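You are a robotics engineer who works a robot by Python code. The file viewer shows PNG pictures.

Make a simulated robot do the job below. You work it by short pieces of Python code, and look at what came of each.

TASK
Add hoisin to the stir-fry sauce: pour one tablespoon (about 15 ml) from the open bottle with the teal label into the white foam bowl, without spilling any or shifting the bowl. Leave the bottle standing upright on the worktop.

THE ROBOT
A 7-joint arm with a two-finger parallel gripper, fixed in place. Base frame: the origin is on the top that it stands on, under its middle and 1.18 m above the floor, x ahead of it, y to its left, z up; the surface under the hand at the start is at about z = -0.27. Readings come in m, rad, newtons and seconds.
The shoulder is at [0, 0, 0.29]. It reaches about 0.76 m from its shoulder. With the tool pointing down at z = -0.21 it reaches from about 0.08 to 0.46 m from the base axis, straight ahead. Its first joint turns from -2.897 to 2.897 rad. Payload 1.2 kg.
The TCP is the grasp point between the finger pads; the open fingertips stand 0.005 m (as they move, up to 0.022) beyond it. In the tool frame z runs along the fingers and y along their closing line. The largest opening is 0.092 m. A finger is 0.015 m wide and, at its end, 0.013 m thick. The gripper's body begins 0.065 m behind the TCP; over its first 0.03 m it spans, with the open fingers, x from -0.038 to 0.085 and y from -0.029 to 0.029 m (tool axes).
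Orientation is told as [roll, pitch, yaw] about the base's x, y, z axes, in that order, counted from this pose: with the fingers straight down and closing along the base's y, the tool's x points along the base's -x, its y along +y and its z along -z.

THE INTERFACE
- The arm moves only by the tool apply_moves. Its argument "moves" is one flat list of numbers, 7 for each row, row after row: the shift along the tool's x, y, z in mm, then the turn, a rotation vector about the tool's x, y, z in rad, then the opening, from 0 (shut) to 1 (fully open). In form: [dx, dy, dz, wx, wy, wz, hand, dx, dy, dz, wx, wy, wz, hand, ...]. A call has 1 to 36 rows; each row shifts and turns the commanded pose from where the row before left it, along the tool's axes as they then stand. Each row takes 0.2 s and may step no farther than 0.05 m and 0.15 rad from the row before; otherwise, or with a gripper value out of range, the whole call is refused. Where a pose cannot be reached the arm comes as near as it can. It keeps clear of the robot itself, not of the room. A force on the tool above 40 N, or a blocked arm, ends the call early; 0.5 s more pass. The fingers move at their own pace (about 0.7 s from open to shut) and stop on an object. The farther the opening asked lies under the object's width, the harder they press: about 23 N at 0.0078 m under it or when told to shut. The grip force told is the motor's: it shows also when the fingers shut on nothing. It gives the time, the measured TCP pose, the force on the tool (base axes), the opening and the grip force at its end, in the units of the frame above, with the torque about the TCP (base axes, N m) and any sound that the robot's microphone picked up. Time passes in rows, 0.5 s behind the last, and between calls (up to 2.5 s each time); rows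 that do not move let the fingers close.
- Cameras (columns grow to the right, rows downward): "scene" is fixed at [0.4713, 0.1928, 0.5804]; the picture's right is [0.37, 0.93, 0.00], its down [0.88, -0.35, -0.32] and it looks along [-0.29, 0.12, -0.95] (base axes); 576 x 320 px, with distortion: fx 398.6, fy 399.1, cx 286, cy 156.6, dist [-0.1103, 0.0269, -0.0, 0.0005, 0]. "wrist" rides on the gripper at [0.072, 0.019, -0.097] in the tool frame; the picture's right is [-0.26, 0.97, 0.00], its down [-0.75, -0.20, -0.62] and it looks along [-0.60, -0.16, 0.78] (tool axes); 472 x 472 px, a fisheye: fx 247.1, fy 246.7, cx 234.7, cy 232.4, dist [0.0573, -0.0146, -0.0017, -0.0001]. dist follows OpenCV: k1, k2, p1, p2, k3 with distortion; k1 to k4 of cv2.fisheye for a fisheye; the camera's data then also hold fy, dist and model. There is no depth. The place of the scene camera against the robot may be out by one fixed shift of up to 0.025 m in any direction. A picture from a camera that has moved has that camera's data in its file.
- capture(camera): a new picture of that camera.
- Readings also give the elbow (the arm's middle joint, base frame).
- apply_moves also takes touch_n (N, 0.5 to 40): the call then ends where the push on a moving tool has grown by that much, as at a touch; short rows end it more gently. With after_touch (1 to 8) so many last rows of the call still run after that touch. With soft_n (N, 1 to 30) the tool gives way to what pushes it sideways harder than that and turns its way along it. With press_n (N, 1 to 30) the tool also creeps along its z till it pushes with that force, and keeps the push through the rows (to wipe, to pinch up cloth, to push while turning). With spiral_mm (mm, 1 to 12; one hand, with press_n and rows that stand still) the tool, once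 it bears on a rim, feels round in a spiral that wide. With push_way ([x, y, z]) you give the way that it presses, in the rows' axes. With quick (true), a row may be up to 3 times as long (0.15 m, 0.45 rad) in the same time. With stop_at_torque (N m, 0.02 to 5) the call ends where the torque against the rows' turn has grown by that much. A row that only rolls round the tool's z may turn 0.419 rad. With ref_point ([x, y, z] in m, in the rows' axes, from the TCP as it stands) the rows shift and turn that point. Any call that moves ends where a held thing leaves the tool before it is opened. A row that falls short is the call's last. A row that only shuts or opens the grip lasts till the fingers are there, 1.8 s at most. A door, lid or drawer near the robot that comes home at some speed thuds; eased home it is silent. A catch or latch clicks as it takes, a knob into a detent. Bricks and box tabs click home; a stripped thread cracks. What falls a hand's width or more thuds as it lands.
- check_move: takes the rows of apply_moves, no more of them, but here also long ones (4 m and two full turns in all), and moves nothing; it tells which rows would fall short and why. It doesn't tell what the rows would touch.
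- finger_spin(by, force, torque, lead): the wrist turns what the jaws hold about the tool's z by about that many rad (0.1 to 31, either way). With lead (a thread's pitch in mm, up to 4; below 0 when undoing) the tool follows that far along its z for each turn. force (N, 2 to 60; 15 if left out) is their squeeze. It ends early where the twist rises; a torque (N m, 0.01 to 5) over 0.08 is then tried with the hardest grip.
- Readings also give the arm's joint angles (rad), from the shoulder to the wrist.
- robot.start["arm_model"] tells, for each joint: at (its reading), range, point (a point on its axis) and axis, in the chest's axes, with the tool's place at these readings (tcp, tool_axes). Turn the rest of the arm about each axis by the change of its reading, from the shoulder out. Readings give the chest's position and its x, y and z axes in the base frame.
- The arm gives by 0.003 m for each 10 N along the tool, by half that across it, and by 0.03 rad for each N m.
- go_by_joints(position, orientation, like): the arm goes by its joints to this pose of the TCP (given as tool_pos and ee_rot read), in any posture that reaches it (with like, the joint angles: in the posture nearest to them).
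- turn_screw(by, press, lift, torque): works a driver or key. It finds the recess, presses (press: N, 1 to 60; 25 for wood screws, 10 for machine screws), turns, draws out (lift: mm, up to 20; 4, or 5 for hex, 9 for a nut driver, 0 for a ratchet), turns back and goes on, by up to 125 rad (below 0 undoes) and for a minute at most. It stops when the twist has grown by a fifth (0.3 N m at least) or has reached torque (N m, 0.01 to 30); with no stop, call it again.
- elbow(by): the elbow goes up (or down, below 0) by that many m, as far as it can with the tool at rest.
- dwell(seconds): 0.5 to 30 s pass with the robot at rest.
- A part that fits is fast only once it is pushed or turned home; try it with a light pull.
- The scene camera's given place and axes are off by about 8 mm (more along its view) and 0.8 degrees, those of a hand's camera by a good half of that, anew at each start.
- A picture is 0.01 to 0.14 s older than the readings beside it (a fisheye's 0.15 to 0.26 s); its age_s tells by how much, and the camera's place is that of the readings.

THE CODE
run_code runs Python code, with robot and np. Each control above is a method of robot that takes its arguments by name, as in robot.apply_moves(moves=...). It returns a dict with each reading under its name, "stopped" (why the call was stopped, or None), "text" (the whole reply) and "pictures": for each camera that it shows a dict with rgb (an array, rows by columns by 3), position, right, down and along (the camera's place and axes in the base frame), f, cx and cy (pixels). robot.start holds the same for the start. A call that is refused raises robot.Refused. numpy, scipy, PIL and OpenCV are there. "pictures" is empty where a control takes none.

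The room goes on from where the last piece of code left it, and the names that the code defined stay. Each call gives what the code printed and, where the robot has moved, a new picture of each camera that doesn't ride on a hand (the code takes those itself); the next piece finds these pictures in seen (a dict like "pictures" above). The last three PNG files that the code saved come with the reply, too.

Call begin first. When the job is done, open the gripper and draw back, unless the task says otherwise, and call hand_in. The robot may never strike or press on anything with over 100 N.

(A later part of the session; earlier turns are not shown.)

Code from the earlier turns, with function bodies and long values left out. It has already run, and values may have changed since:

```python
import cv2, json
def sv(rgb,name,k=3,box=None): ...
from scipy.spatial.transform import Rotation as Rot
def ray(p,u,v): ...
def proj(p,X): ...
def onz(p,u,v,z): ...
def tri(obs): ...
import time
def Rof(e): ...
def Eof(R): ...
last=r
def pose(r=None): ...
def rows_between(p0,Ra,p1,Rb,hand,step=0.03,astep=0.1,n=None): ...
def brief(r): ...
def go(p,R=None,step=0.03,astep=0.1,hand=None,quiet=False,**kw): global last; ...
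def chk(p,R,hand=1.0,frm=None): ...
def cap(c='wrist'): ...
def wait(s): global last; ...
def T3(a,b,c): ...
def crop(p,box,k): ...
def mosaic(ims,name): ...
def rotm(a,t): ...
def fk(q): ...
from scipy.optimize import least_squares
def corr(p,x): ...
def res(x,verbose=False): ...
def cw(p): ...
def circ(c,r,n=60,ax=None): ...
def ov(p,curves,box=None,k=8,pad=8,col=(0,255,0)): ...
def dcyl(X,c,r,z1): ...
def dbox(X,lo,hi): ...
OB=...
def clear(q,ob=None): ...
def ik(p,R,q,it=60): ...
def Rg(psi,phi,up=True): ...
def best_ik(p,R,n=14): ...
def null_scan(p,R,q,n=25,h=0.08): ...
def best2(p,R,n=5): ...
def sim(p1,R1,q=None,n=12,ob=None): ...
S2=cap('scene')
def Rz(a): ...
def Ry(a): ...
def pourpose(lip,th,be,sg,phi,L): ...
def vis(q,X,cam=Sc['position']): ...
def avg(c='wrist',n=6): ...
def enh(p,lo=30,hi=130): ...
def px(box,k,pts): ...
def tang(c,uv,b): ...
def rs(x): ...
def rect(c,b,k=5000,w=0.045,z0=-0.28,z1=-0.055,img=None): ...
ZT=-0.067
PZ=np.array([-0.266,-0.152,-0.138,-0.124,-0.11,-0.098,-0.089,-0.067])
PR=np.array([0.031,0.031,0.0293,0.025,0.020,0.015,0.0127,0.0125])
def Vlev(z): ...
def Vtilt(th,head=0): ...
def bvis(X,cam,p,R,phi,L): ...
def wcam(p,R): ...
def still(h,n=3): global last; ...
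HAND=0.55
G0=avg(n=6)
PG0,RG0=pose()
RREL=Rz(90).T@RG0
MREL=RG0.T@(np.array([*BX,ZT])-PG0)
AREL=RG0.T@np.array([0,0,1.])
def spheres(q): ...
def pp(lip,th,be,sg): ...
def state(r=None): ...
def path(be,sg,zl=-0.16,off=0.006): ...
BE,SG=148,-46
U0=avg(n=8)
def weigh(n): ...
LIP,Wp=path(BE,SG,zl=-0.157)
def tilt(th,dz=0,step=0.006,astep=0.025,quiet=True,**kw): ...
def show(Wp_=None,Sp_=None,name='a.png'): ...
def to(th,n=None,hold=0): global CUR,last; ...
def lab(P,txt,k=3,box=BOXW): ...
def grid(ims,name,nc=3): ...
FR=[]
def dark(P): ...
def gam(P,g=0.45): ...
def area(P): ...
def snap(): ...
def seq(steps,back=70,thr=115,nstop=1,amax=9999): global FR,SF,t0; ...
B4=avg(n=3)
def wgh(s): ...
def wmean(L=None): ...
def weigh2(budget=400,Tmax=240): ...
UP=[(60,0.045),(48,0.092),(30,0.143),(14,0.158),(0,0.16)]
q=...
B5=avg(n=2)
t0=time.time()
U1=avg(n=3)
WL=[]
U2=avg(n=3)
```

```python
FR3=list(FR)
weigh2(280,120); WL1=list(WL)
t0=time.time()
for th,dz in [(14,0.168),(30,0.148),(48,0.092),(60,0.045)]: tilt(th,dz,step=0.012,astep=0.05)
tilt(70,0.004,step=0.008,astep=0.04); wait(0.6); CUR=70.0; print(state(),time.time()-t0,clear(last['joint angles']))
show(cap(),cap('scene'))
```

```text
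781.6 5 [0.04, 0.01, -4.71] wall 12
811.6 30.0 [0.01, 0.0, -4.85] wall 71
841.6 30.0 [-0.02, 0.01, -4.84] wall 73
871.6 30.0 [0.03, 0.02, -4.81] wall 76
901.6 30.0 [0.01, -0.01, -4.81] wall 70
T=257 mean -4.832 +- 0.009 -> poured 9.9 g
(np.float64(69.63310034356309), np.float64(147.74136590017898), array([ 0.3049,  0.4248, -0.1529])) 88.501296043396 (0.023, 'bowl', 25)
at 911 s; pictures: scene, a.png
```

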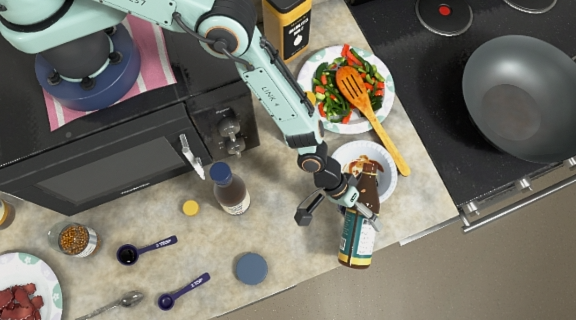

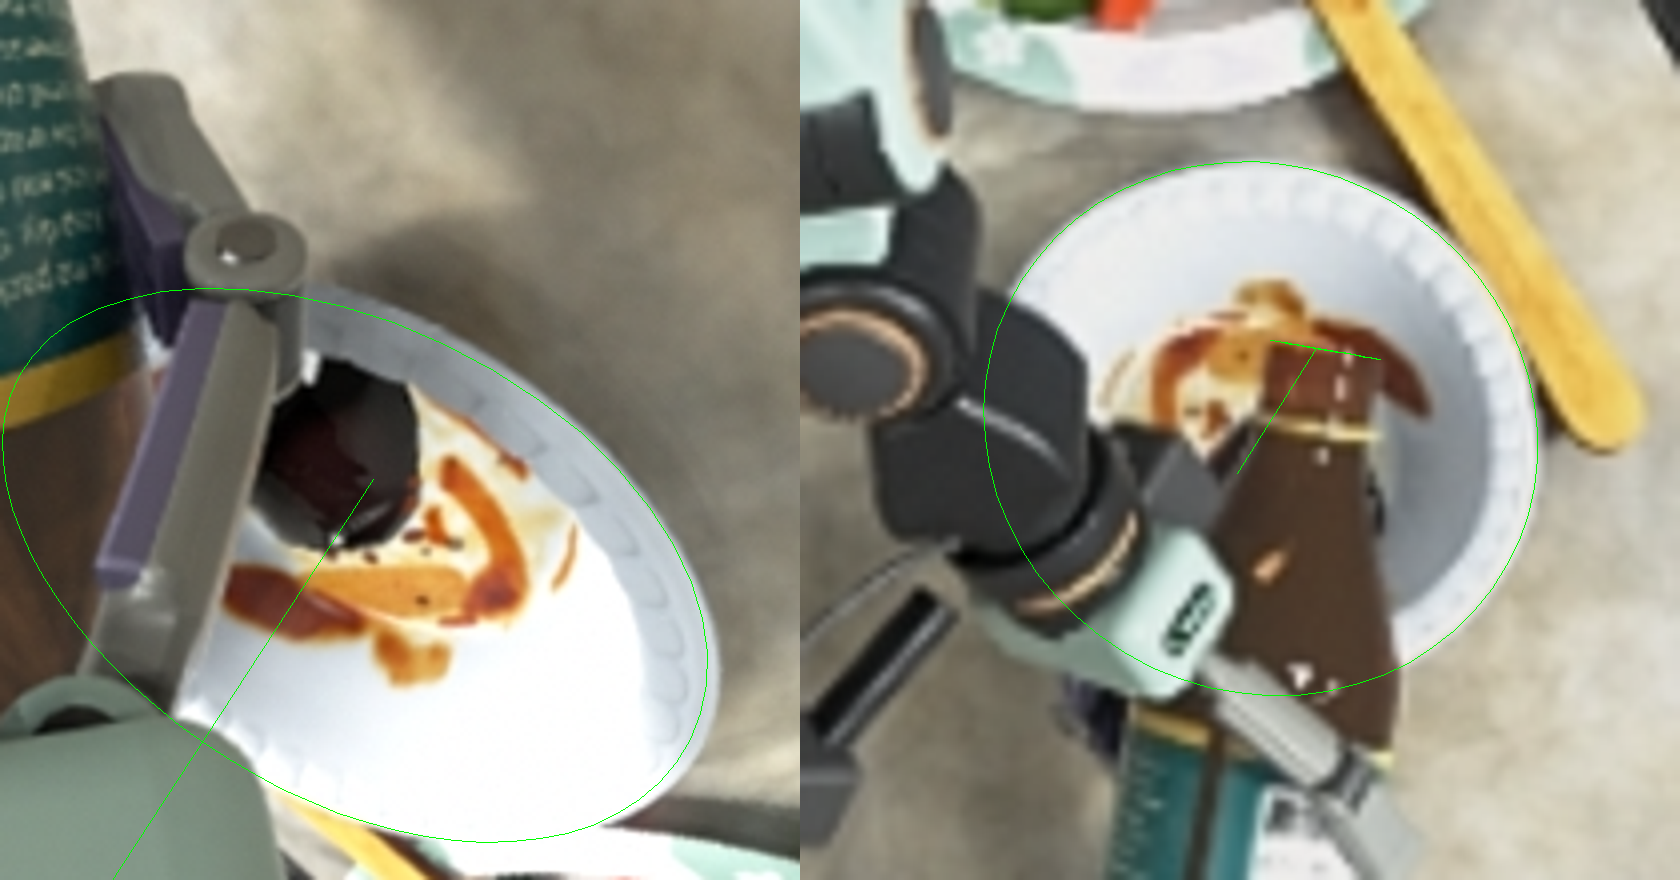

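```python
def area(P):
    g=P['rgb'].astype(float); ref=g[350:360,350:365,0].mean(); m=(g[245:335,325:415].max(2)*220/ref<85).astype(np.uint8)
    m=cv2.morphologyEx(m,cv2.MORPH_OPEN,np.ones((5,5),np.uint8))
    n,l,st,_=cv2.connectedComponentsWithStats(m); i=1+st[1:,4].argmax()
    return int(cv2.contourArea(cv2.convexHull(np.argwhere(l==i)[:,::-1].astype(np.int32))))
print([area(f[0]) for f in FR3])
FR=[];SF=[];t0=time.time()
try:
    to(83.6,hold=1); snap(); a0=area(FR[0][0])
    for i in range(7):
        to(83.6,hold=2); snap()
        if area(FR[-1][0])>a0+480: print('enough'); break
finally:
    to(70,n=3)
snap(); brief(last); print(state())
grid([lab(gam(f[0],0.7),f[1],3,(300,235,430,355)) for f in FR],'a.png',4)
```

```text
[2147, 2166, 2164, 2443, 2561, 2705, 2042]
t=916.0 th=83.28 [130, 145, 146] 2357 wall 73
t=916.9 th=83.28 [134, 145, 145] 2357 wall 85
t=917.9 th=83.28 [132, 143, 144] 2696 wall 112
t=918.9 th=83.28 [134, 144, 145] 2863 wall 158
enough
t=920.2 th=69.95 [165, 169, 172] 2203 wall 218
t 920.2 pos [0.3971, 0.3682, -0.1787] rot [-0.75, 0.077, 2.167] F [-0.2, -0.2, -5.7] None T [0.04, 0.06, -0.02] op 0.0626 21.2 q [-1.018, 1.813, -0.312, 0.956, 0.147, -0.251, -1.014] elb [0.1517, 0.2296, 0.1923] STOP None
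(np.float64(69.94666348608175), np.float64(148.22282858163717), array([ 0.305 ,  0.4245, -0.153 ]))
at 920 s; pictures: scene, a.png
```

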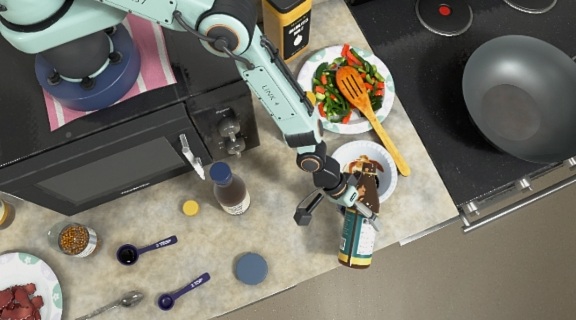

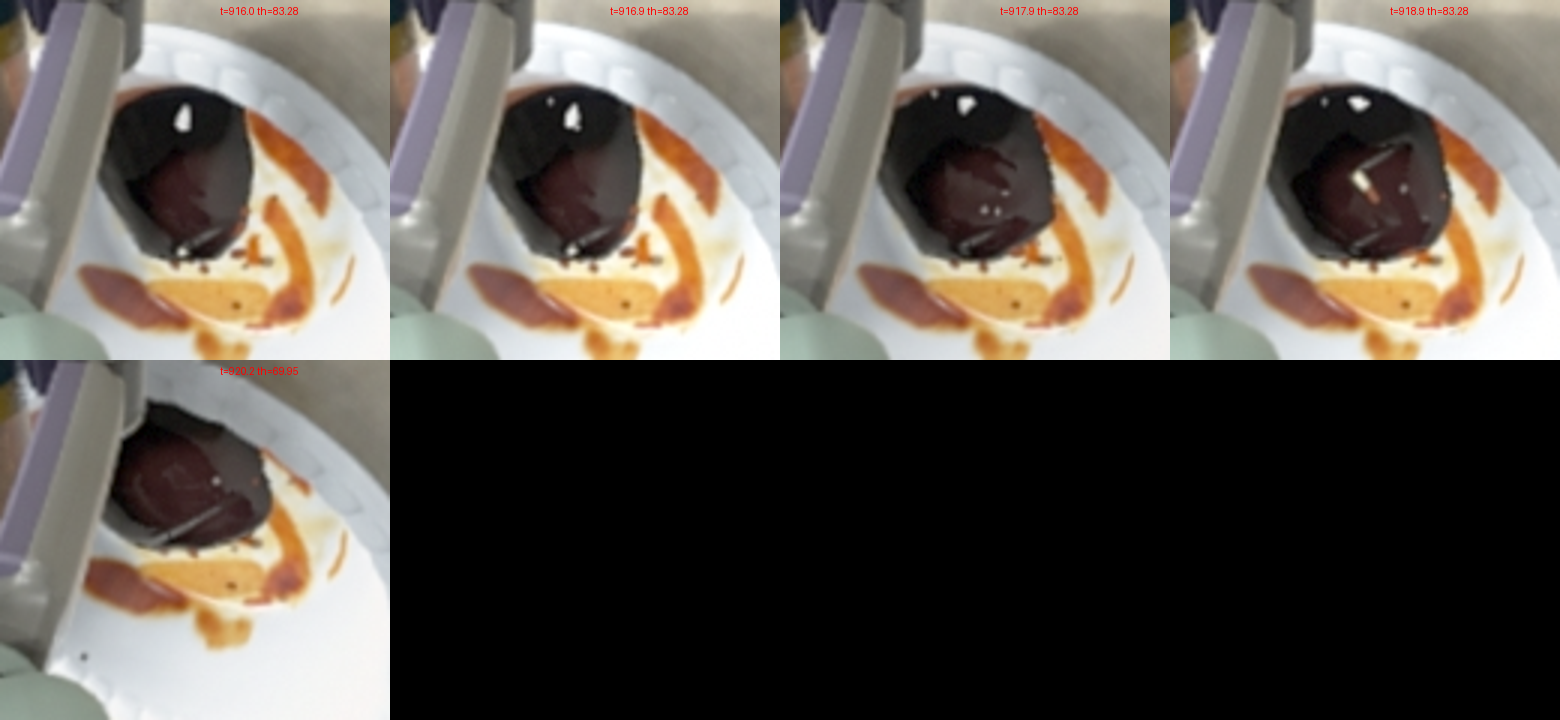

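```python
t0=time.time(); FR4=list(FR)
wait(1.5)
for th,dz in UP[:2]: tilt(th,dz,step=0.012,astep=0.05)
wait(1.0); B6=cap(); print(time.time()-t0)
for th,dz in [(30,0.148),(14,0.168),(0,0.17)]: tilt(th,dz,step=0.012,astep=0.05)
wait(2); print(state(),time.time()-t0)
mosaic([crop(gam(B5,.6),(300,120,460,260),5),crop(gam(B6,.6),(300,120,460,260),5)],'b.png')
```

```text
203.5955934524536
(np.float64(0.2812438470007292), np.float64(35.9341198409094), array([0.3295, 0.4231, 0.0133])) 347.70114827156067
at 936 s; pictures: scene, b.png
```

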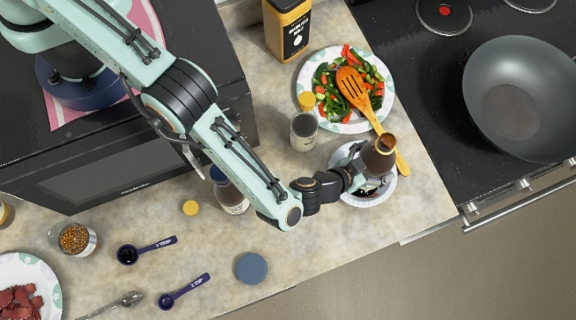

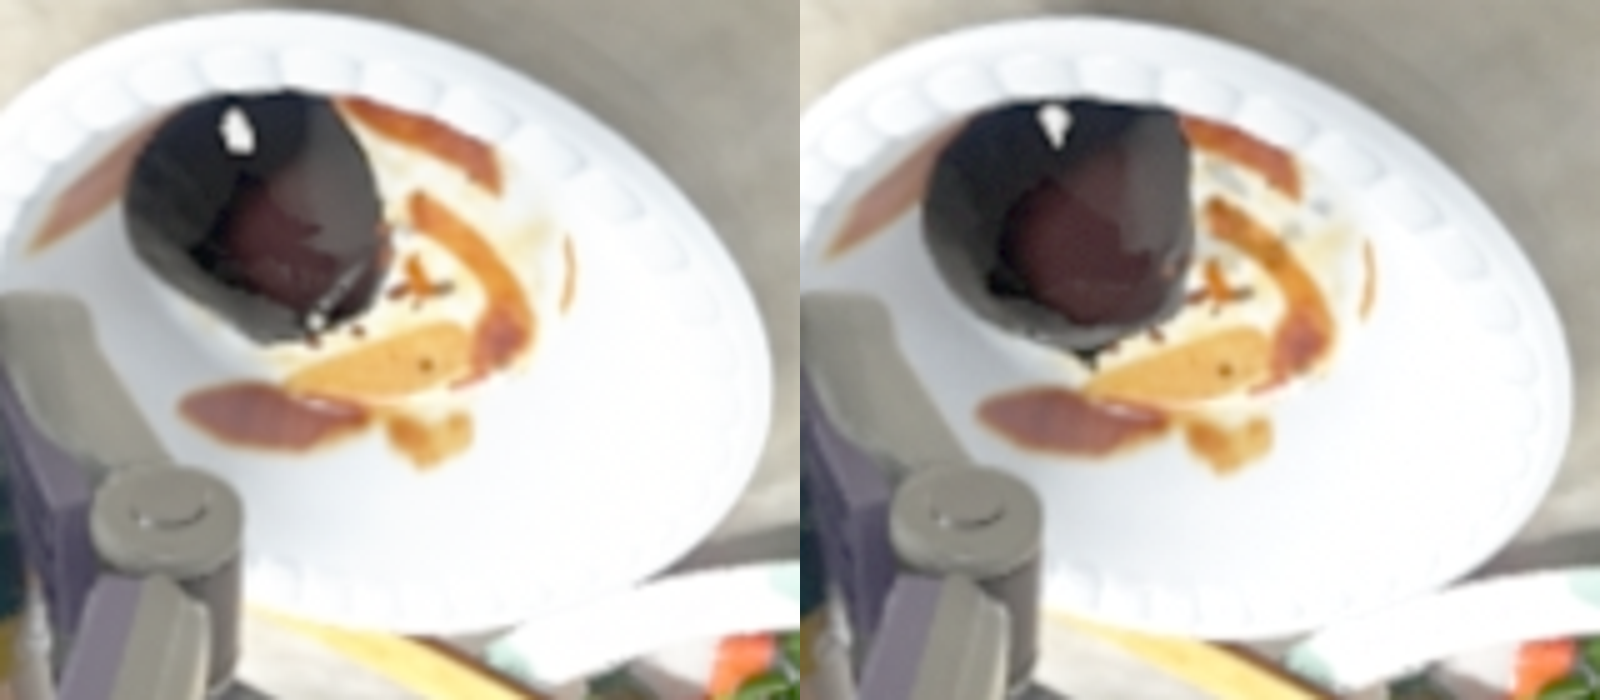

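```python
wait(5); WL=[]; weigh2(420,200)
U3=avg(n=3)
mosaic([crop(enh(x,20,140),(175,250,315,345),4) for x in (U0,U2,U3)],'b.png')
```

```text
948.7 5 [0.03, -0.09, -4.73] wall 14
978.7 30.0 [0.0, 0.04, -4.82] wall 76
1008.7 30.0 [-0.03, 0.08, -4.73] wall 91
1038.7 30.0 [0.04, 0.0, -4.82] wall 87
1068.7 30.0 [-0.02, 0.02, -4.82] wall 80
1098.7 30.0 [0.02, 0.01, -4.81] wall 82
T=155 mean -4.798 +- 0.011 -> poured 13.4 g
at 1099 s; pictures: scene, b.png
```

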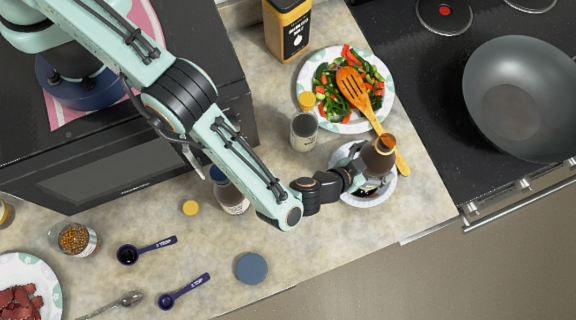

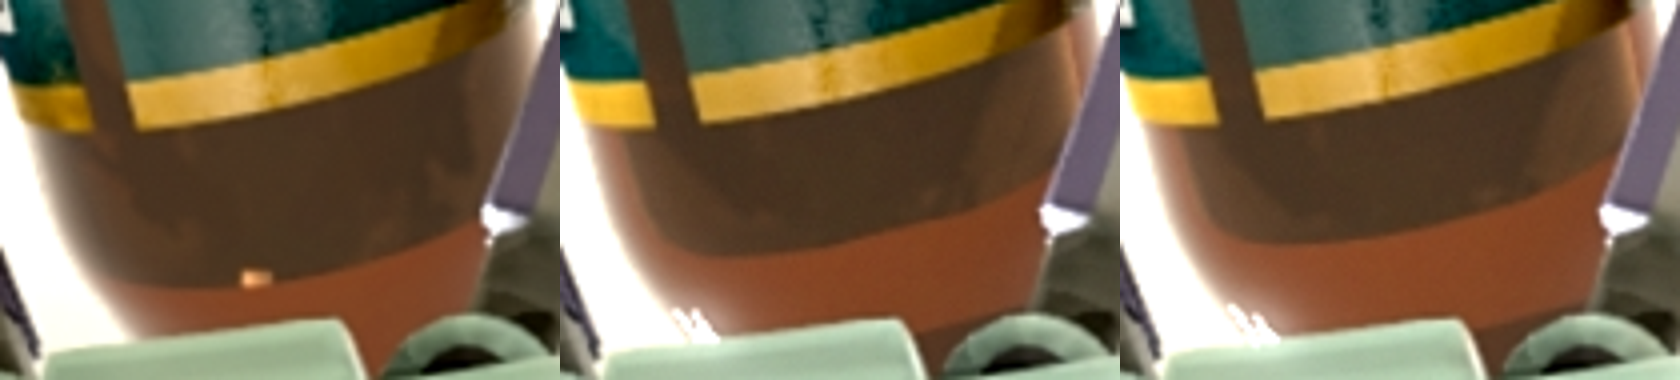

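```python
for i in range(6): wgh(30)
wmean(); WL2=list(WL)
def level(P):
    # height of the sauce's near edge above the label's top edge, in mm, in the bottle's frame
    c=cw(P); p,R=P['pose']; g=cv2.GaussianBlur(P['f32'],(0,0),0.7)
    a=R@AREL; m=p+R@MREL; e1=c['position']-m; e1-=a*(e1@a); e1/=np.linalg.norm(e1); e2=np.cross(a,e1)
    zs=np.arange(-0.168,-0.137,0.00005); out=[]
    for an in np.radians([-30,-20,-10,0,10,20,30]):
        d=np.cos(an)*e1+np.sin(an)*e2; uv=proj(c,m+np.outer(zs-ZT,a)+0.031*d).astype(np.float32)
        s=cv2.remap(g,uv[None,:,0],uv[None,:,1],cv2.INTER_LINEAR)[0]
        gr=np.gradient(cv2.GaussianBlur(s[:,1][None],(0,0),8)[0]); k=zs<-0.155; zl=zs[k][gr[k].argmin()]
        rr_=np.gradient(cv2.GaussianBlur((s[:,0]-s[:,1])[None],(0,0),8)[0]); k=(zs>-0.152)&(zs<-0.1385); zq=zs[k][rr_[k].argmax()]
        out.append((zq-zl)*1000)
    return np.round(out,2)
U2['pose']=U1['pose']; U3['pose']=pose()
for x in (U0,U2,U3): print(level(x),np.median(level(x)))
```

```text
1128.7 30 [0.0, 0.02, -4.84] wall 84
1158.7 30 [-0.03, 0.0, -4.78] wall 88
1188.7 30 [-0.03, -0.01, -4.81] wall 90
1218.7 30 [0.0, 0.01, -4.78] wall 96
1248.7 30 [0.02, -0.01, -4.82] wall 93
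1278.7 30 [0.0, -0.01, -4.78] wall 94
T=335 mean -4.800 +- 0.008 -> poured 13.2 g
[20.45 17.   17.1  17.1  17.05 17.1  17.1 ] 17.1
[14.05 14.15 13.7  13.65 13.95 14.05 16.55] 14.05
[15.9  13.05 13.25 13.15 13.25 13.3  15.6 ] 13.25
at 1279 s; pictures: scene
```

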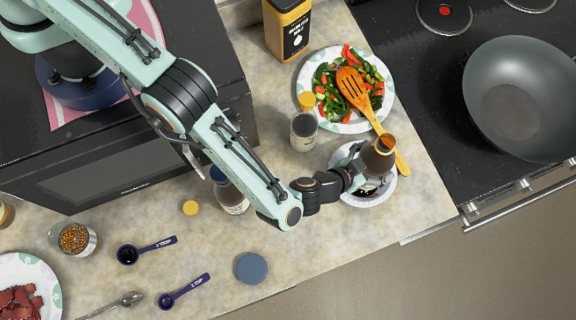

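```python
t0=time.time()
for th,dz in [(14,0.168),(30,0.148),(48,0.092),(60,0.045)]: tilt(th,dz,step=0.012,astep=0.05)
tilt(70,0.004,step=0.008,astep=0.04); wait(0.6); CUR=state()[0]; print(state(),time.time()-t0,clear(last['joint angles']))
FR=[];SF=[];t0=time.time(); k=0
try:
    to(83.5,hold=1); snap(); a0=area(FR[0][0])
    for i in range(7):
        to(83.5,hold=2); snap()
        k+=area(FR[-1][0])>a0+100
        if k>=3 or area(FR[-1][0])>a0+750: print('enough'); break
finally:
    to(70,n=3)
snap(); brief(last); print(state())
grid([lab(gam(f[0],0.7),f[1],3,(300,235,430,355)) for f in FR],'a.png',4)
```

```text
(np.float64(69.96443163067886), np.float64(147.94154305802144), array([ 0.3062,  0.4253, -0.1506])) 112.37116503715515 (0.025, 'bowl', 25)
t=1290.1 th=83.56 [104, 121, 144] 2646 wall 40
t=1291.1 th=83.49 [104, 119, 142] 2651 wall 56
t=1292.1 th=83.49 [105, 119, 141] 2725 wall 83
t=1293.0 th=83.49 [103, 118, 138] 3009 wall 117
t=1294.0 th=83.49 [104, 120, 142] 3204 wall 157
t=1295.0 th=83.49 [104, 120, 142] 2761 wall 179
enough
t=1296.3 th=70.18 [162, 165, 171] 2342 wall 210
t 1296.3 pos [0.397, 0.3662, -0.1782] rot [-0.742, 0.085, 2.168] F [-0.8, 0.0, -4.9] None T [0.02, 0.08, -0.01] op 0.0622 20.7 q [-1.012, 1.805, -0.304, 0.963, 0.147, -0.248, -1.03] elb [0.1515, 0.2279, 0.1945] STOP None
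(np.float64(70.1802648246706), np.float64(148.02412239550418), array([ 0.305 ,  0.4229, -0.153 ]))
at 1297 s; pictures: scene, a.png
```

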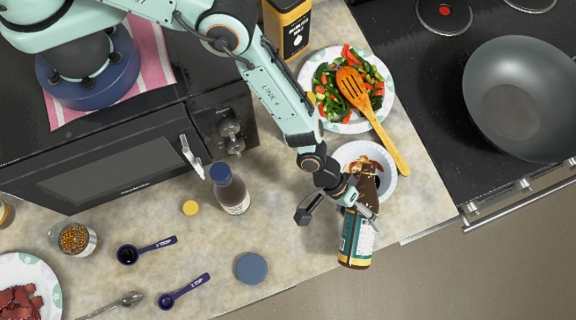

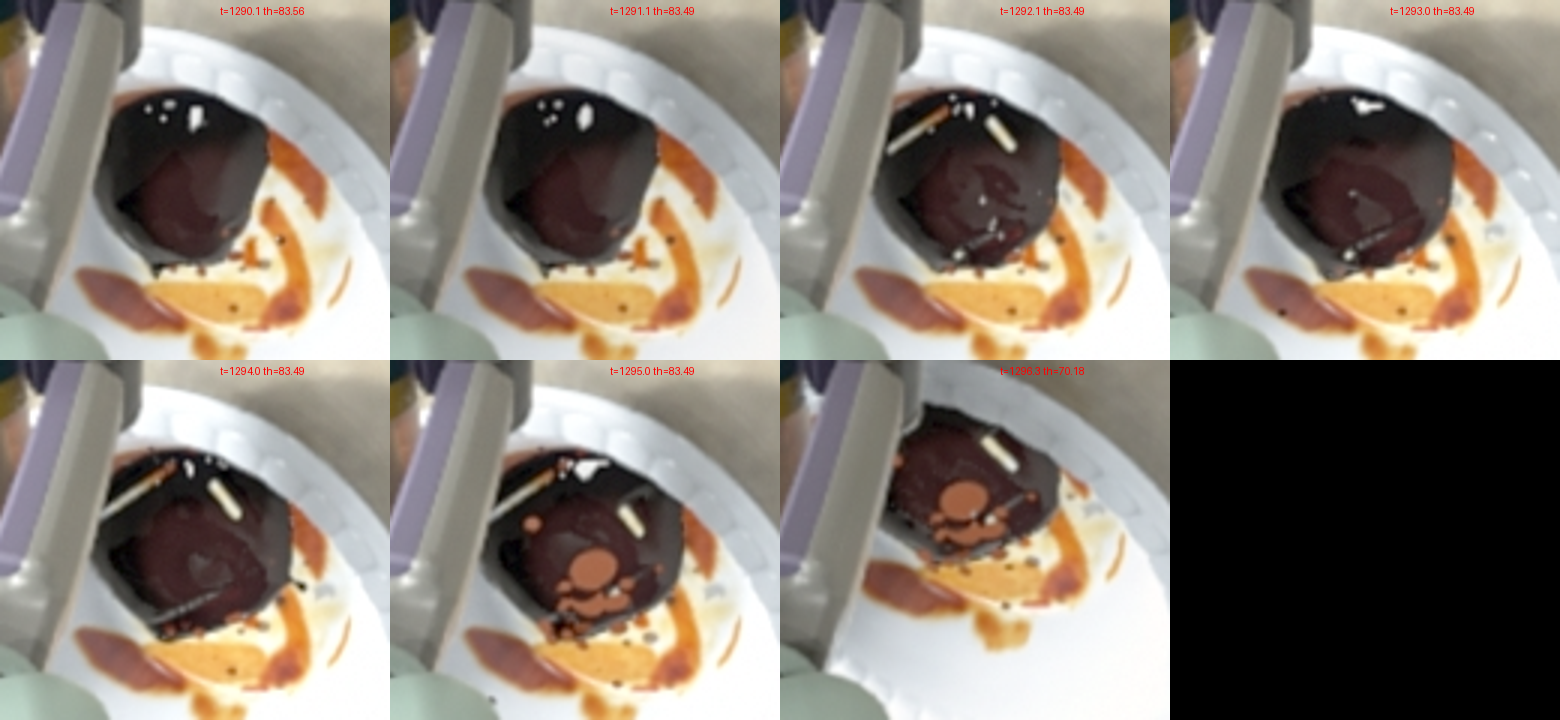

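```python
t0=time.time(); FR5=list(FR)
wait(1.5)
for th,dz in UP[:2]: tilt(th,dz,step=0.012,astep=0.05)
wait(1.0); B7=cap(); print(time.time()-t0)
for th,dz in [(30,0.148),(14,0.168),(0,0.17)]: tilt(th,dz,step=0.012,astep=0.05)
wait(2); print(state(),time.time()-t0); brief(last)
mosaic([crop(gam(B6,.6),(300,120,460,260),5),crop(gam(B7,.6),(300,120,460,260),5)],'b.png')
```

```text
94.67632293701172
(np.float64(0.21461908508704847), np.float64(138.5615055535168), array([0.309 , 0.4246, 0.0131])) 174.60195589065552
t 1312.5 pos [0.3192, 0.4161, -0.0971] rot [0.0, -0.974, 1.778] F [-0.8, 0.3, -4.4] [0.02, -0.28, -4.5] T [0.02, 0.03, 0.02] op 0.0622 20.7 q [-0.557, 1.742, -0.052, 0.857, -0.934, 0.019, -0.916] elb [0.2382, 0.1454, 0.2122] STOP None
at 1313 s; pictures: scene, b.png
```

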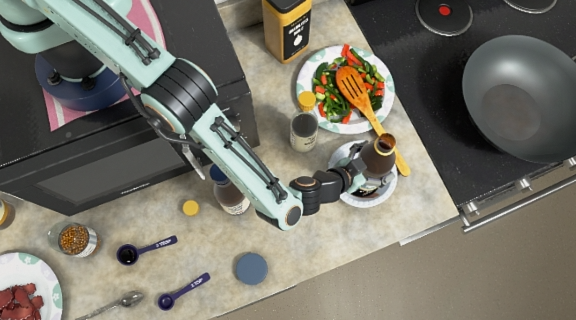

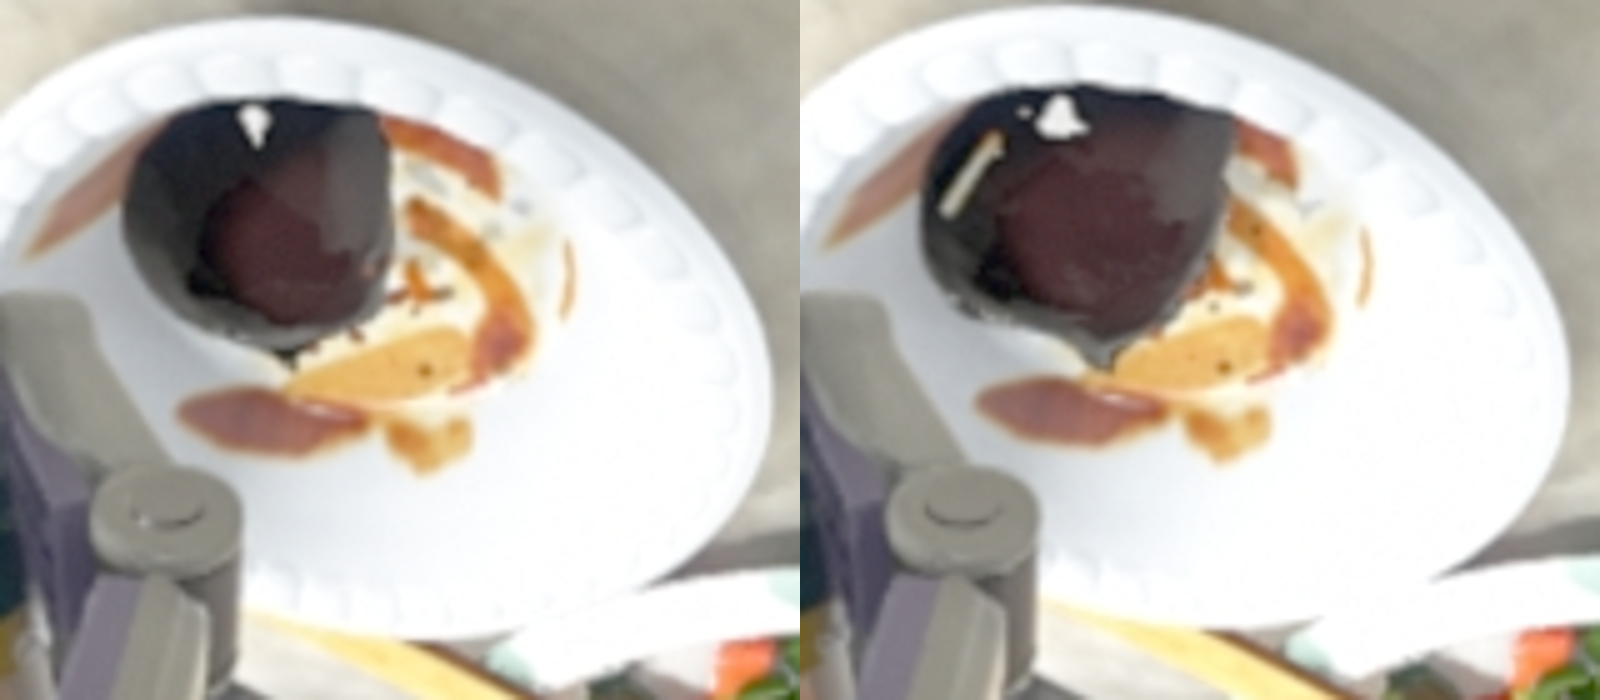

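```python
wait(5); WL=[]; weigh2(450,200)
U4=avg(n=3); U4['pose']=pose(); print(level(U4))
mosaic([crop(enh(x,20,140),(175,250,315,345),4) for x in (U0,U3,U4)],'b.png'); sv(U4['rgb'],'w.png',2)
```

```text
1322.5 5 [-0.09, -0.02, -4.84] wall 13
1352.5 30.0 [0.0, 0.03, -4.76] wall 68
1382.5 30.0 [-0.04, 0.01, -4.74] wall 71
1412.5 30.0 [0.01, -0.02, -4.71] wall 61
1442.5 30.0 [-0.01, -0.01, -4.73] wall 65
1472.5 30.0 [0.01, 0.03, -4.71] wall 70
1502.5 30.0 [0.0, 0.01, -4.71] wall 72
1532.5 30.0 [-0.02, -0.02, -4.76] wall 67
T=215 mean -4.734 +- 0.010 -> poured 19.9 g
[13.5 13.3 13.4 13.3 13.3 13.3 14.7]
at 1533 s; pictures: scene, b.png, w.png
```

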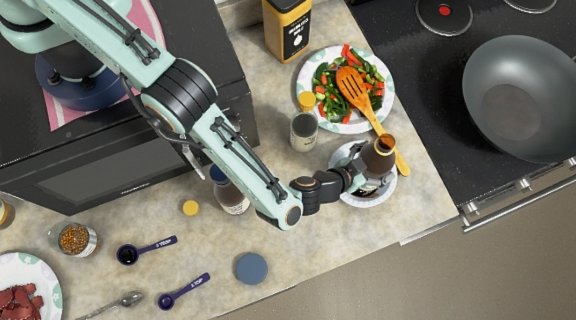

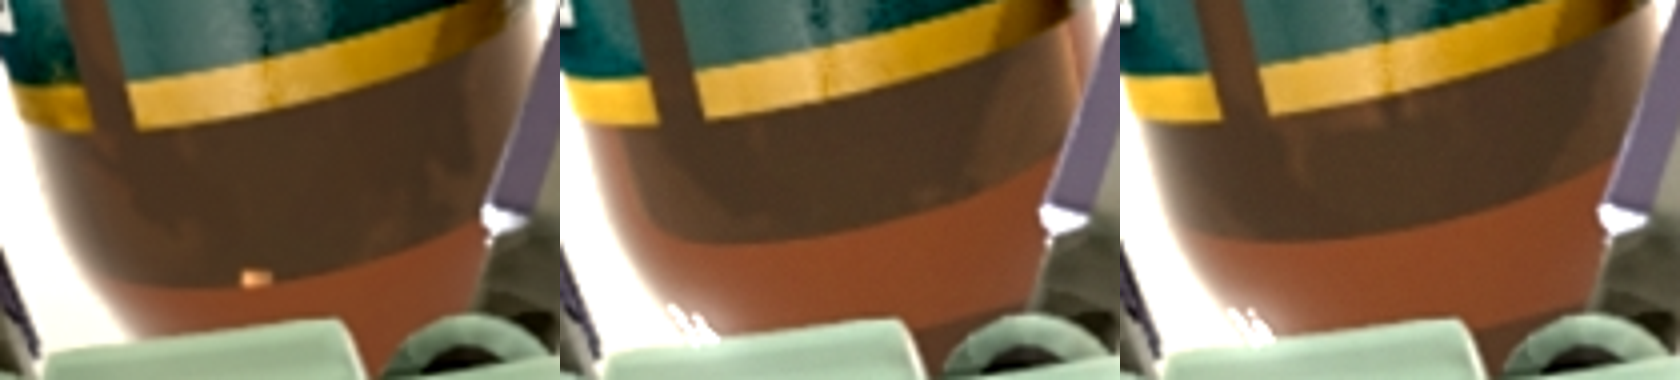

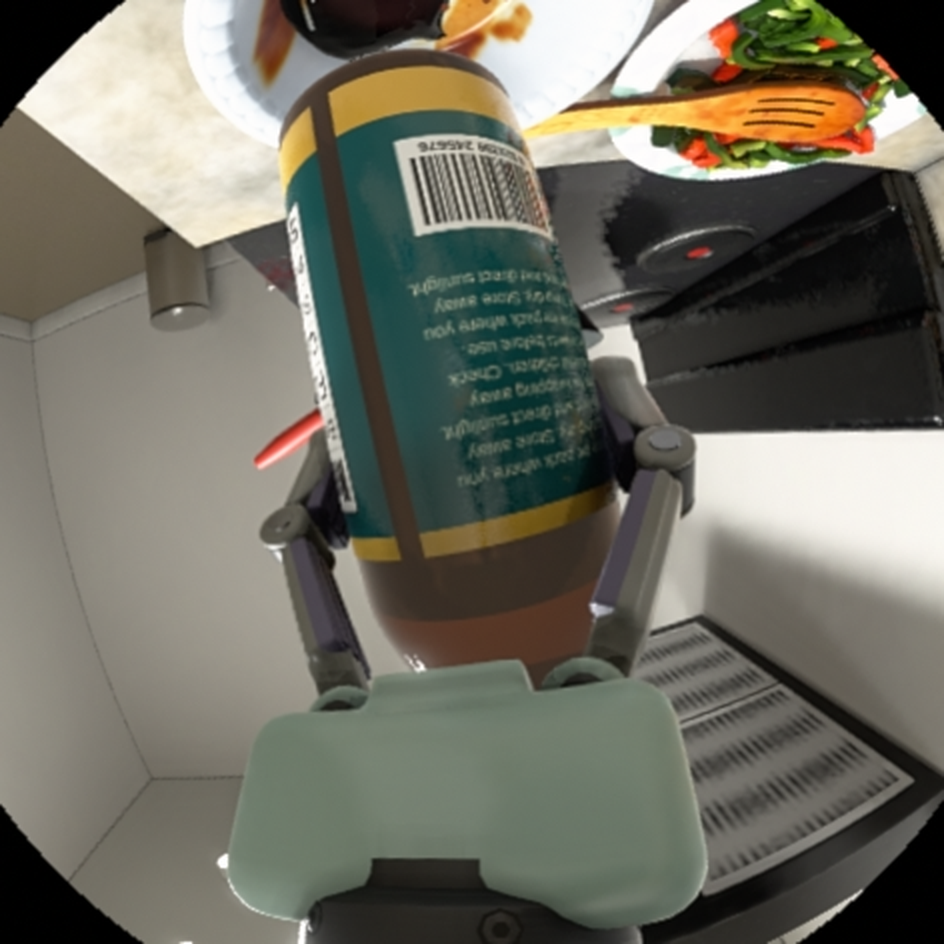

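```python
def toolcam(P):
    c=cw(P); p,R=P['pose']; q=dict(c); q['position']=R.T@(c['position']-p)
    for k in('right','down','along'): q[k]=R.T@c[k]
    return q
TC=toolcam(U0)
def hit(u,v,r=0.0316):
    o,d=ray(TC,u,v); oo=o-MREL; oo=oo-AREL*(oo@AREL); dd=d-AREL*(d@AREL)
    a=dd@dd;b=2*oo@dd;c=oo@oo-r*r; D=b*b-4*a*c
    return None if D<0 else o+d*(-b-np.sqrt(D))/(2*a)
def prep(P):
    g=P['f32'].mean(2); g=np.log(g+10); g=g-cv2.GaussianBlur(g,(0,0),5); return np.clip(128+g*200,0,255).astype(np.uint8)
mask=np.zeros((472,472),np.uint8); cv2.fillPoly(mask,[np.array([[152,62],[175,42],[230,38],[255,65],[288,200],[290,255],[200,286],[183,272]])],255)
g0=prep(U0); pts=cv2.goodFeaturesToTrack(g0,200,0.04,5,mask=mask)
def inhand(P):
    g1=prep(P); p1,st,_=cv2.calcOpticalFlowPyrLK(g0,g1,pts,None,winSize=(17,17),maxLevel=2)
    pb,st2,_=cv2.calcOpticalFlowPyrLK(g1,g0,p1,None,winSize=(17,17),maxLevel=2)
    ok=(st[:,0]==1)&(np.linalg.norm(pb-pts,axis=2)[:,0]<0.3)
    X=[];Y=[]
    for a,b in zip(pts[ok,0],p1[ok,0]):
        h=hit(*a)
        if h is not None: X.append(h);Y.append(b)
    X=np.array(X);Y=np.array(Y)
    f=lambda x:(proj(TC,Rot.from_rotvec(x[3:]).apply(X)+x[:3])-Y).ravel()
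    s=least_squares(f,np.zeros(6),loss='cauchy',f_scale=0.3,x_scale=[1e-3]*3+[1e-2]*3)
    Rr=Rot.from_rotvec(s.x[3:]); p,R=P['pose']; a=R@Rr.apply(AREL)
    print(len(X),'shift mm',(s.x[:3]*1000).round(2),'rot deg',np.degrees(s.x[3:]).round(2),'med res',np.median(np.abs(s.fun)).round(2),'axis in world',a)
    return Rr,s.x[:3]
def level2(P):
    Rr,t=inhand(P); p,R=P['pose']; c=cw(P); g=cv2.GaussianBlur(P['f32'],(0,0),0.7)
    a=R@Rr.apply(AREL); m=p+R@(Rr.apply(MREL)+t); e1=c['position']-m; e1-=a*(e1@a); e1/=np.linalg.norm(e1); e2=np.cross(a,e1)
    zs=np.arange(-0.152,-0.1385,0.00005); out=[]
    for an in np.radians([-25,-20,-10,0,10,20,25]):
        d=np.cos(an)*e1+np.sin(an)*e2; X=m+np.outer(zs-ZT,a)+np.outer(np.interp(zs,PZ,PR),d); uv=proj(c,X).astype(np.float32)
        s=cv2.remap(g,uv[None,:,0],uv[None,:,1],cv2.INTER_LINEAR)[0]
        i=np.gradient(cv2.GaussianBlur((s[:,0]-s[:,1])[None],(0,0),8)[0]).argmax()
        out.append(ZT+(X[i,2]-m[2])/a[2])
    print('level on axis',np.round(np.array(out)*1000,2)); return np.median(out)
G0['pose']=(PG0,RG0)
L=[level2(x) for x in (G0,U0,U2,U3,U4)]
print([round(np.pi*np.interp((l+L[1])/2,PZ,PR)**2*(L[1]-l)*1e6,1) for l in L])
```

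```text
137 shift mm [-0.15  0.2  -0.05] rot deg [-0.54 -0.15 -0.38] med res 0.08 axis in world [-0.0002 -0.0026  1.    ]
level on axis [-141.92 -141.87 -141.82 -141.78 -141.63 -141.62 -141.47]
189 shift mm [ 0. -0.  0.] rot deg [-0. -0. -0.] med res 0.0 axis in world [-0.0002  0.003   1.    ]
level on axis [-140.23 -140.27 -140.22 -140.16 -140.11 -140.01 -139.91]
142 shift mm [ 0.48  0.04 -0.28] rot deg [ 1.06 -1.06  0.52] med res 0.07 axis in world [-0.0021 -0.0183  0.9998]
level on axis [-142.78 -142.84 -143.4  -143.44 -143.07 -142.98 -142.86]
122 shift mm [ 0.99 -0.07 -0.51] rot deg [ 2.29 -1.4   1.28] med res 0.1 axis in world [ 0.0048 -0.0217  0.9998]
level on axis [-146.31 -146.24 -146.14 -146.16 -146.07 -145.96 -145.95]
97 shift mm [ 1.45  0.   -0.73] rot deg [ 3.34 -1.73  1.85] med res 0.13 axis in world [-0.0034 -0.0281  0.9996]
level on axis [-146.12 -146.29 -146.21 -146.24 -146.31 -146.3  -146.31]
[np.float64(4.5), np.float64(0.0), np.float64(7.8), np.float64(16.8), np.float64(17.3)]
at 1533 s; pictures: none, as the robot has not moved
```

```python
for x in (G0,U0,U2,U3,U4): print(toolcam(x)['position'],toolcam(x)['along'])
def level3(P):
    Rr,t=inhand(P); p,R=P['pose']; c=TC; g=cv2.GaussianBlur(P['f32'],(0,0),0.7); up=R.T@np.array([0,0,1.])
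    a=Rr.apply(AREL); m=Rr.apply(MREL)+t; e1=c['position']-m; e1-=a*(e1@a); e1/=np.linalg.norm(e1); e2=np.cross(a,e1)
    zs=np.arange(-0.152,-0.1375,0.00005); out=[]
    for an in np.radians([-25,-20,-10,0,10,20,25]):
        d=np.cos(an)*e1+np.sin(an)*e2; X=m+np.outer(zs-ZT,a)+np.outer(np.interp(zs,PZ,PR),d); uv=proj(c,X).astype(np.float32)
        s=cv2.remap(g,uv[None,:,0],uv[None,:,1],cv2.INTER_LINEAR)[0]
        i=np.gradient(cv2.GaussianBlur((s[:,0]-s[:,1])[None],(0,0),8)[0]).argmax()
        out.append(ZT+((X[i]-m)@up)/(a@up))
    print('level on axis',np.round(np.array(out)*1000,2)); return np.median(out)
L=[level3(x) for x in (G0,U0,U2,U3,U4)]
print([round(float(np.pi*np.interp((l+L[1])/2,PZ,PR)**2*(L[1]-l)*1e6),1) for l in L])
for i in range(5): wgh(30)
wmean()
```

```text
[ 0.0702  0.0175 -0.0969] [-0.6013 -0.1639  0.782 ]
[ 0.0692  0.0178 -0.0974] [-0.602  -0.1653  0.7812]
[ 0.0683  0.0197 -0.0981] [-0.6022 -0.1655  0.781 ]
[ 0.0704  0.0181 -0.0975] [-0.6033 -0.1654  0.7801]
[ 0.07    0.0191 -0.0971] [-0.6031 -0.1649  0.7805]
137 shift mm [-0.15  0.2  -0.05] rot deg [-0.54 -0.15 -0.38] med res 0.08 axis in world [-0.0002 -0.0026  1.    ]
level on axis [-140.57 -140.57 -140.52 -140.48 -140.38 -140.37 -140.22]
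189 shift mm [ 0. -0.  0.] rot deg [-0. -0. -0.] med res 0.0 axis in world [-0.0002  0.003   1.    ]
level on axis [-140.23 -140.27 -140.22 -140.16 -140.11 -140.01 -139.91]
142 shift mm [ 0.48  0.04 -0.28] rot deg [ 1.06 -1.06  0.52] med res 0.07 axis in world [-0.0021 -0.0183  0.9998]
level on axis [-144.73 -144.59 -144.8  -144.9  -144.37 -144.28 -144.  ]
122 shift mm [ 0.99 -0.07 -0.51] rot deg [ 2.29 -1.4   1.28] med res 0.1 axis in world [ 0.0048 -0.0217  0.9998]
level on axis [-145.86 -145.79 -145.68 -145.66 -145.57 -145.46 -145.45]
97 shift mm [ 1.45  0.   -0.73] rot deg [ 3.34 -1.73  1.85] med res 0.13 axis in world [-0.0034 -0.0281  0.9996]
level on axis [-145.88 -145.99 -145.85 -145.79 -145.75 -145.59 -145.6 ]
[0.9, 0.0, 12.4, 15.4, 15.8]
1562.5 30 [0.0, -0.01, -4.7] wall 59
1592.5 30 [-0.02, 0.0, -4.73] wall 59
1622.5 30 [0.03, 0.03, -4.7] wall 60
1652.5 30 [0.03, 0.0, -4.74] wall 59
1682.5 30 [0.02, -0.01, -4.72] wall 61
T=365 mean -4.727 +- 0.007 -> poured 20.6 g
at 1683 s; pictures: scene
```

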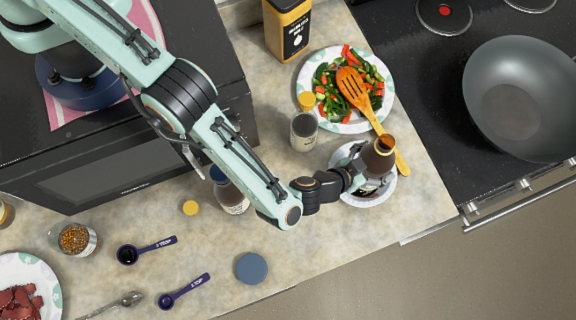

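```python
Rr,tt=inhand(U4); A2=Rr.apply(AREL); M2=Rr.apply(MREL)+tt
def place_pose(xy,psi,dz):
    R=Rz(psi)@RREL; a=R@A2; ax=np.cross(a,[0,0,1.]); R=Rot.from_rotvec(ax/np.linalg.norm(ax)*np.arcsin(np.linalg.norm(ax))).as_matrix()@R
    return np.array([*xy,ZT+dz])-R@M2,R
PL=[0.382,0.259]
for psi in (74,78,82):
    q=None;o=[]
    for xy,dz in (([0.375,0.31],0.075),(PL,0.04),(PL,0.0)):
        ok,c,q=sim(*place_pose(xy,psi,dz),q,ob={k:v for k,v in OB.items() if k!='table'}); o.append((ok,c))
    print(psi,o,q)
```

```text
97 shift mm [ 1.45  0.   -0.73] rot deg [ 3.34 -1.73  1.85] med res 0.13 axis in world [-0.0034 -0.0281  0.9996]
74 [(True, (0.016, 'bowl', 27)), (True, (0.015, 'bluebody', 21)), (True, (0.016, 'bluebody', 21))] [-0.27  1.87 -0.12  1.04 -0.9  -0.32 -0.99]
78 [(True, (0.016, 'bowl', 27)), (True, (0.022, 'bluebody', 21)), (True, (0.024, 'bluebody', 21))] [-0.26  1.89 -0.14  0.96 -0.93 -0.24 -0.99]
82 [(True, (0.016, 'bowl', 27)), (True, (0.03, 'bluebody', 21)), (True, (0.031, 'bluebody', 21))] [-0.24  1.92 -0.15  0.87 -0.96 -0.15 -0.99]
at 1683 s; pictures: none, as the robot has not moved
```

```python
t0=time.time()
p,R=place_pose([0.378,0.31],84,0.078); print(chk(p,R,HAND)); go(p,R,step=0.008,astep=0.03); wait(0.5)
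p,R=place_pose(PL,82,0.05); print(chk(p,R,HAND)); go(p,R,step=0.007,astep=0.03); wait(0.5)
p,R=place_pose(PL,82,0.012); print(chk(p,R,HAND)); go(p,R,step=0.005,astep=0.03,touch_n=4); wait(1.0); brief(last)
print(clear(last['joint angles'],{k:v for k,v in OB.items() if k!='table'}),time.time()-t0)
U5=avg(n=2); U5['pose']=pose(); inhand(U5); sv(U5['rgb'],'w.png',2)
S5=avg('scene',3); mosaic([crop(S2,(270,110,450,280),5),crop(S5,(270,110,450,280),5)],'a.png')
```

```text
every row is in reach
t 1686.0 pos [0.377, 0.312, -0.1002] rot [0.026, -0.947, 1.445] F [0.5, 0.9, -4.2] None T [0.0, -0.01, -0.02] op 0.0618 19.9 q [-0.386, 1.627, -0.154, 1.196, -0.955, -0.215, -0.97] elb [0.2672, 0.1044, 0.2438] STOP None
every row is in reach
t 1688.8 pos [0.3814, 0.2606, -0.1244] rot [0.011, -0.946, 1.422] F [0.0, 0.4, -4.6] None T [0.03, -0.05, 0.04] op 0.0618 20.0 q [-0.286, 1.702, -0.194, 1.178, -1.019, -0.229, -1.052] elb [0.2752, 0.0753, 0.2227] STOP None
every row is in reach
t 1691.5 pos [0.3823, 0.2608, -0.1634] rot [0.013, -0.946, 1.422] F [0.0, 0.1, -4.1] None T [0.03, 0.01, 0.0] op 0.0618 19.7 q [-0.257, 1.864, -0.166, 0.944, -0.981, -0.178, -1.004] elb [0.2569, 0.065, 0.1799] STOP None
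t 1692.5 pos [0.3823, 0.2607, -0.1634] rot [0.011, -0.946, 1.422] F [-0.2, 0.1, -5.1] [-0.05, -0.3, -4.78] T [-0.03, 0.0, 0.01] op 0.0618 19.9 q [-0.257, 1.864, -0.166, 0.946, -0.979, -0.178, -1.005] elb [0.2614, 0.0643, 0.1758] STOP None
(0.034, 'bluebody', 21) 27.049434661865234
120 shift mm [ 1.61 -0.2  -0.59] rot deg [ 3.97 -1.71  2.31] med res 0.11 axis in world [-0.0021  0.0018  1.    ]
at 1692 s; pictures: scene, w.png, a.png
```

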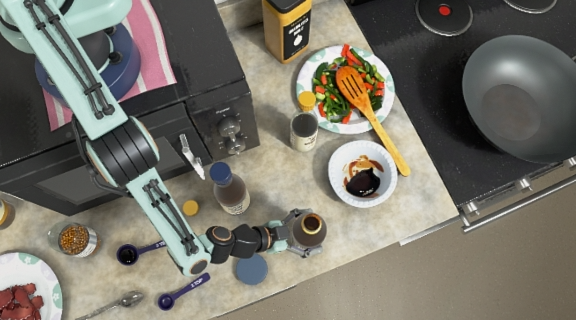

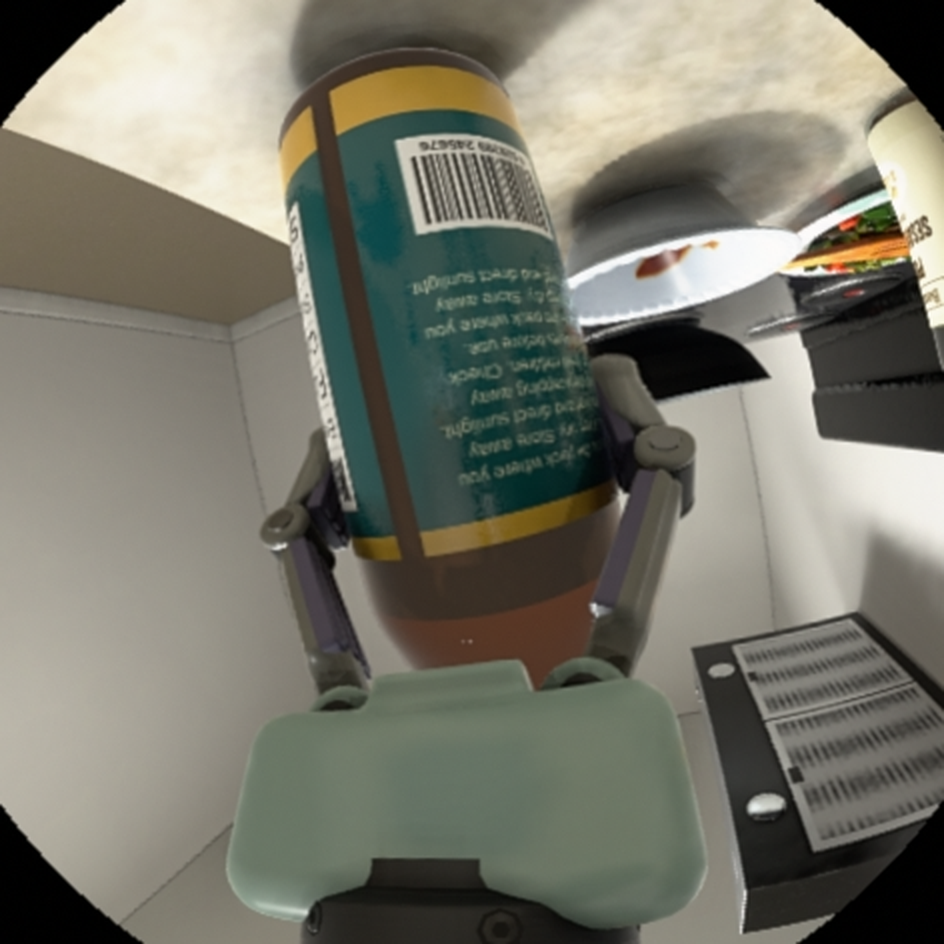

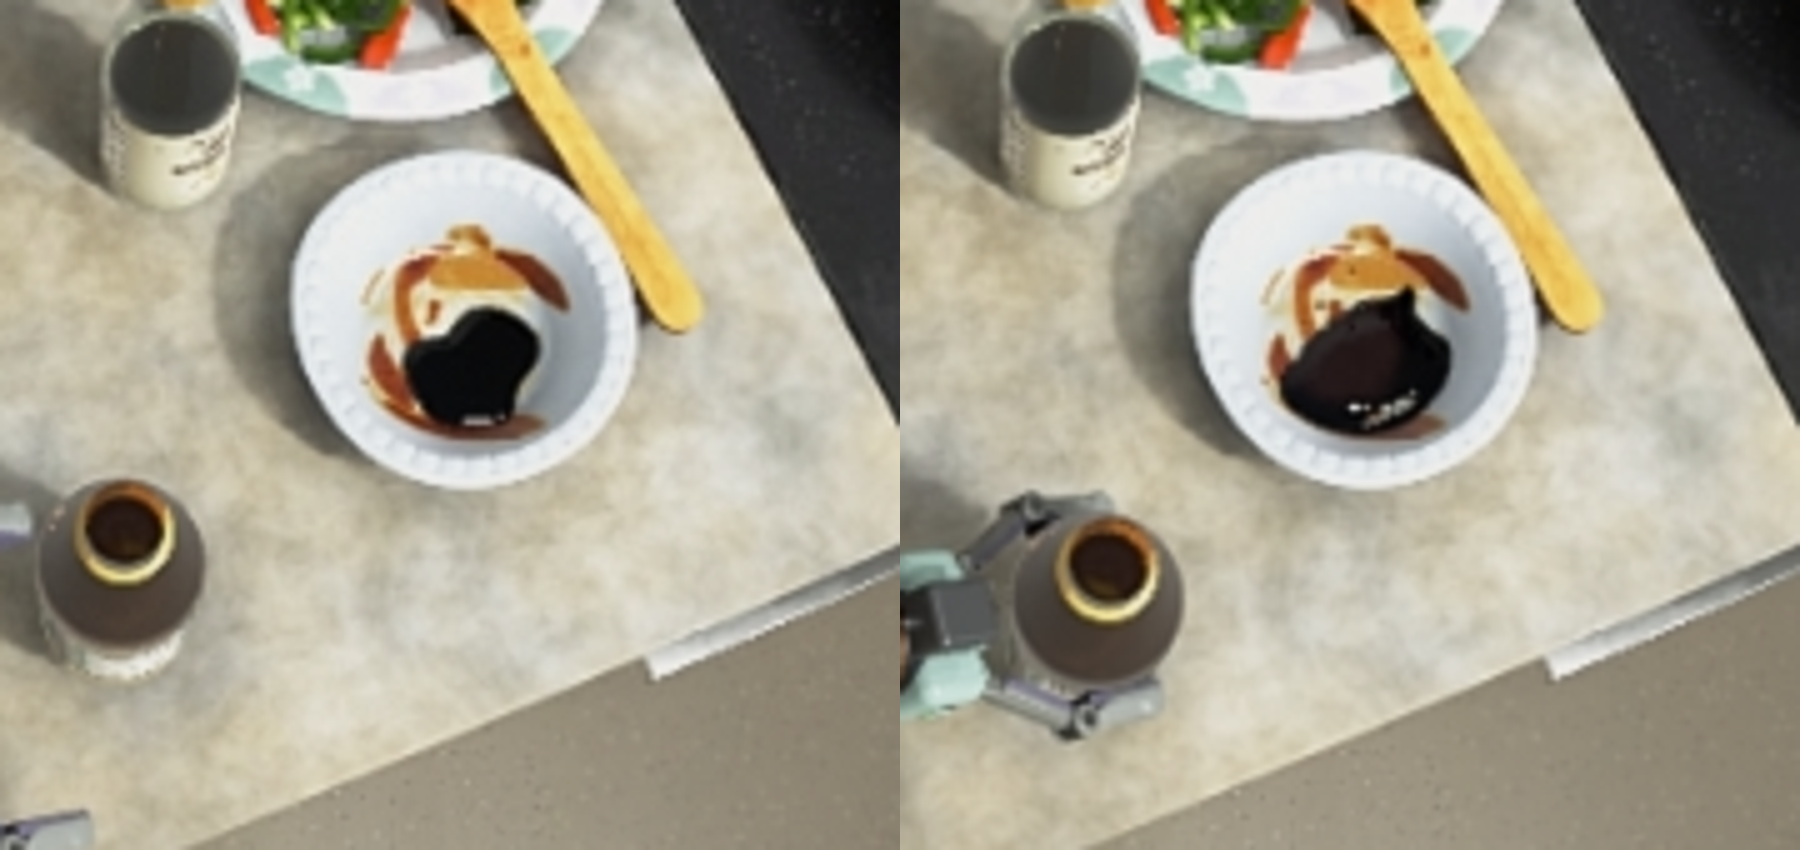

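```python
p,R=pose(); go(p+[0,0,-0.018],R,step=0.001,touch_n=3.5); wait(2); brief(last)
```

```text
t 1695.9 pos [0.3829, 0.2636, -0.1766] rot [0.012, -0.943, 1.421] F [0.3, 1.1, -2.6] None T [0.01, -0.06, 0.02] op 0.0618 20.3 q [-0.25, 1.922, -0.154, 0.859, -0.963, -0.155, -0.984] elb [0.254, 0.0596, 0.1616] STOP stopped in row 15: the force on the tool changed by as much as was asked; the commanded pose now lies on the row's line, as far along as the tool got
t 1697.9 pos [0.3828, 0.2638, -0.1765] rot [0.01, -0.946, 1.422] F [-0.4, 0.5, -4.7] [0.03, -0.16, -4.59] T [0.0, 0.0, 0.0] op 0.0618 19.9 q [-0.25, 1.922, -0.154, 0.859, -0.963, -0.157, -0.984] elb [0.254, 0.0596, 0.1616] STOP None
at 1698 s; pictures: scene
```

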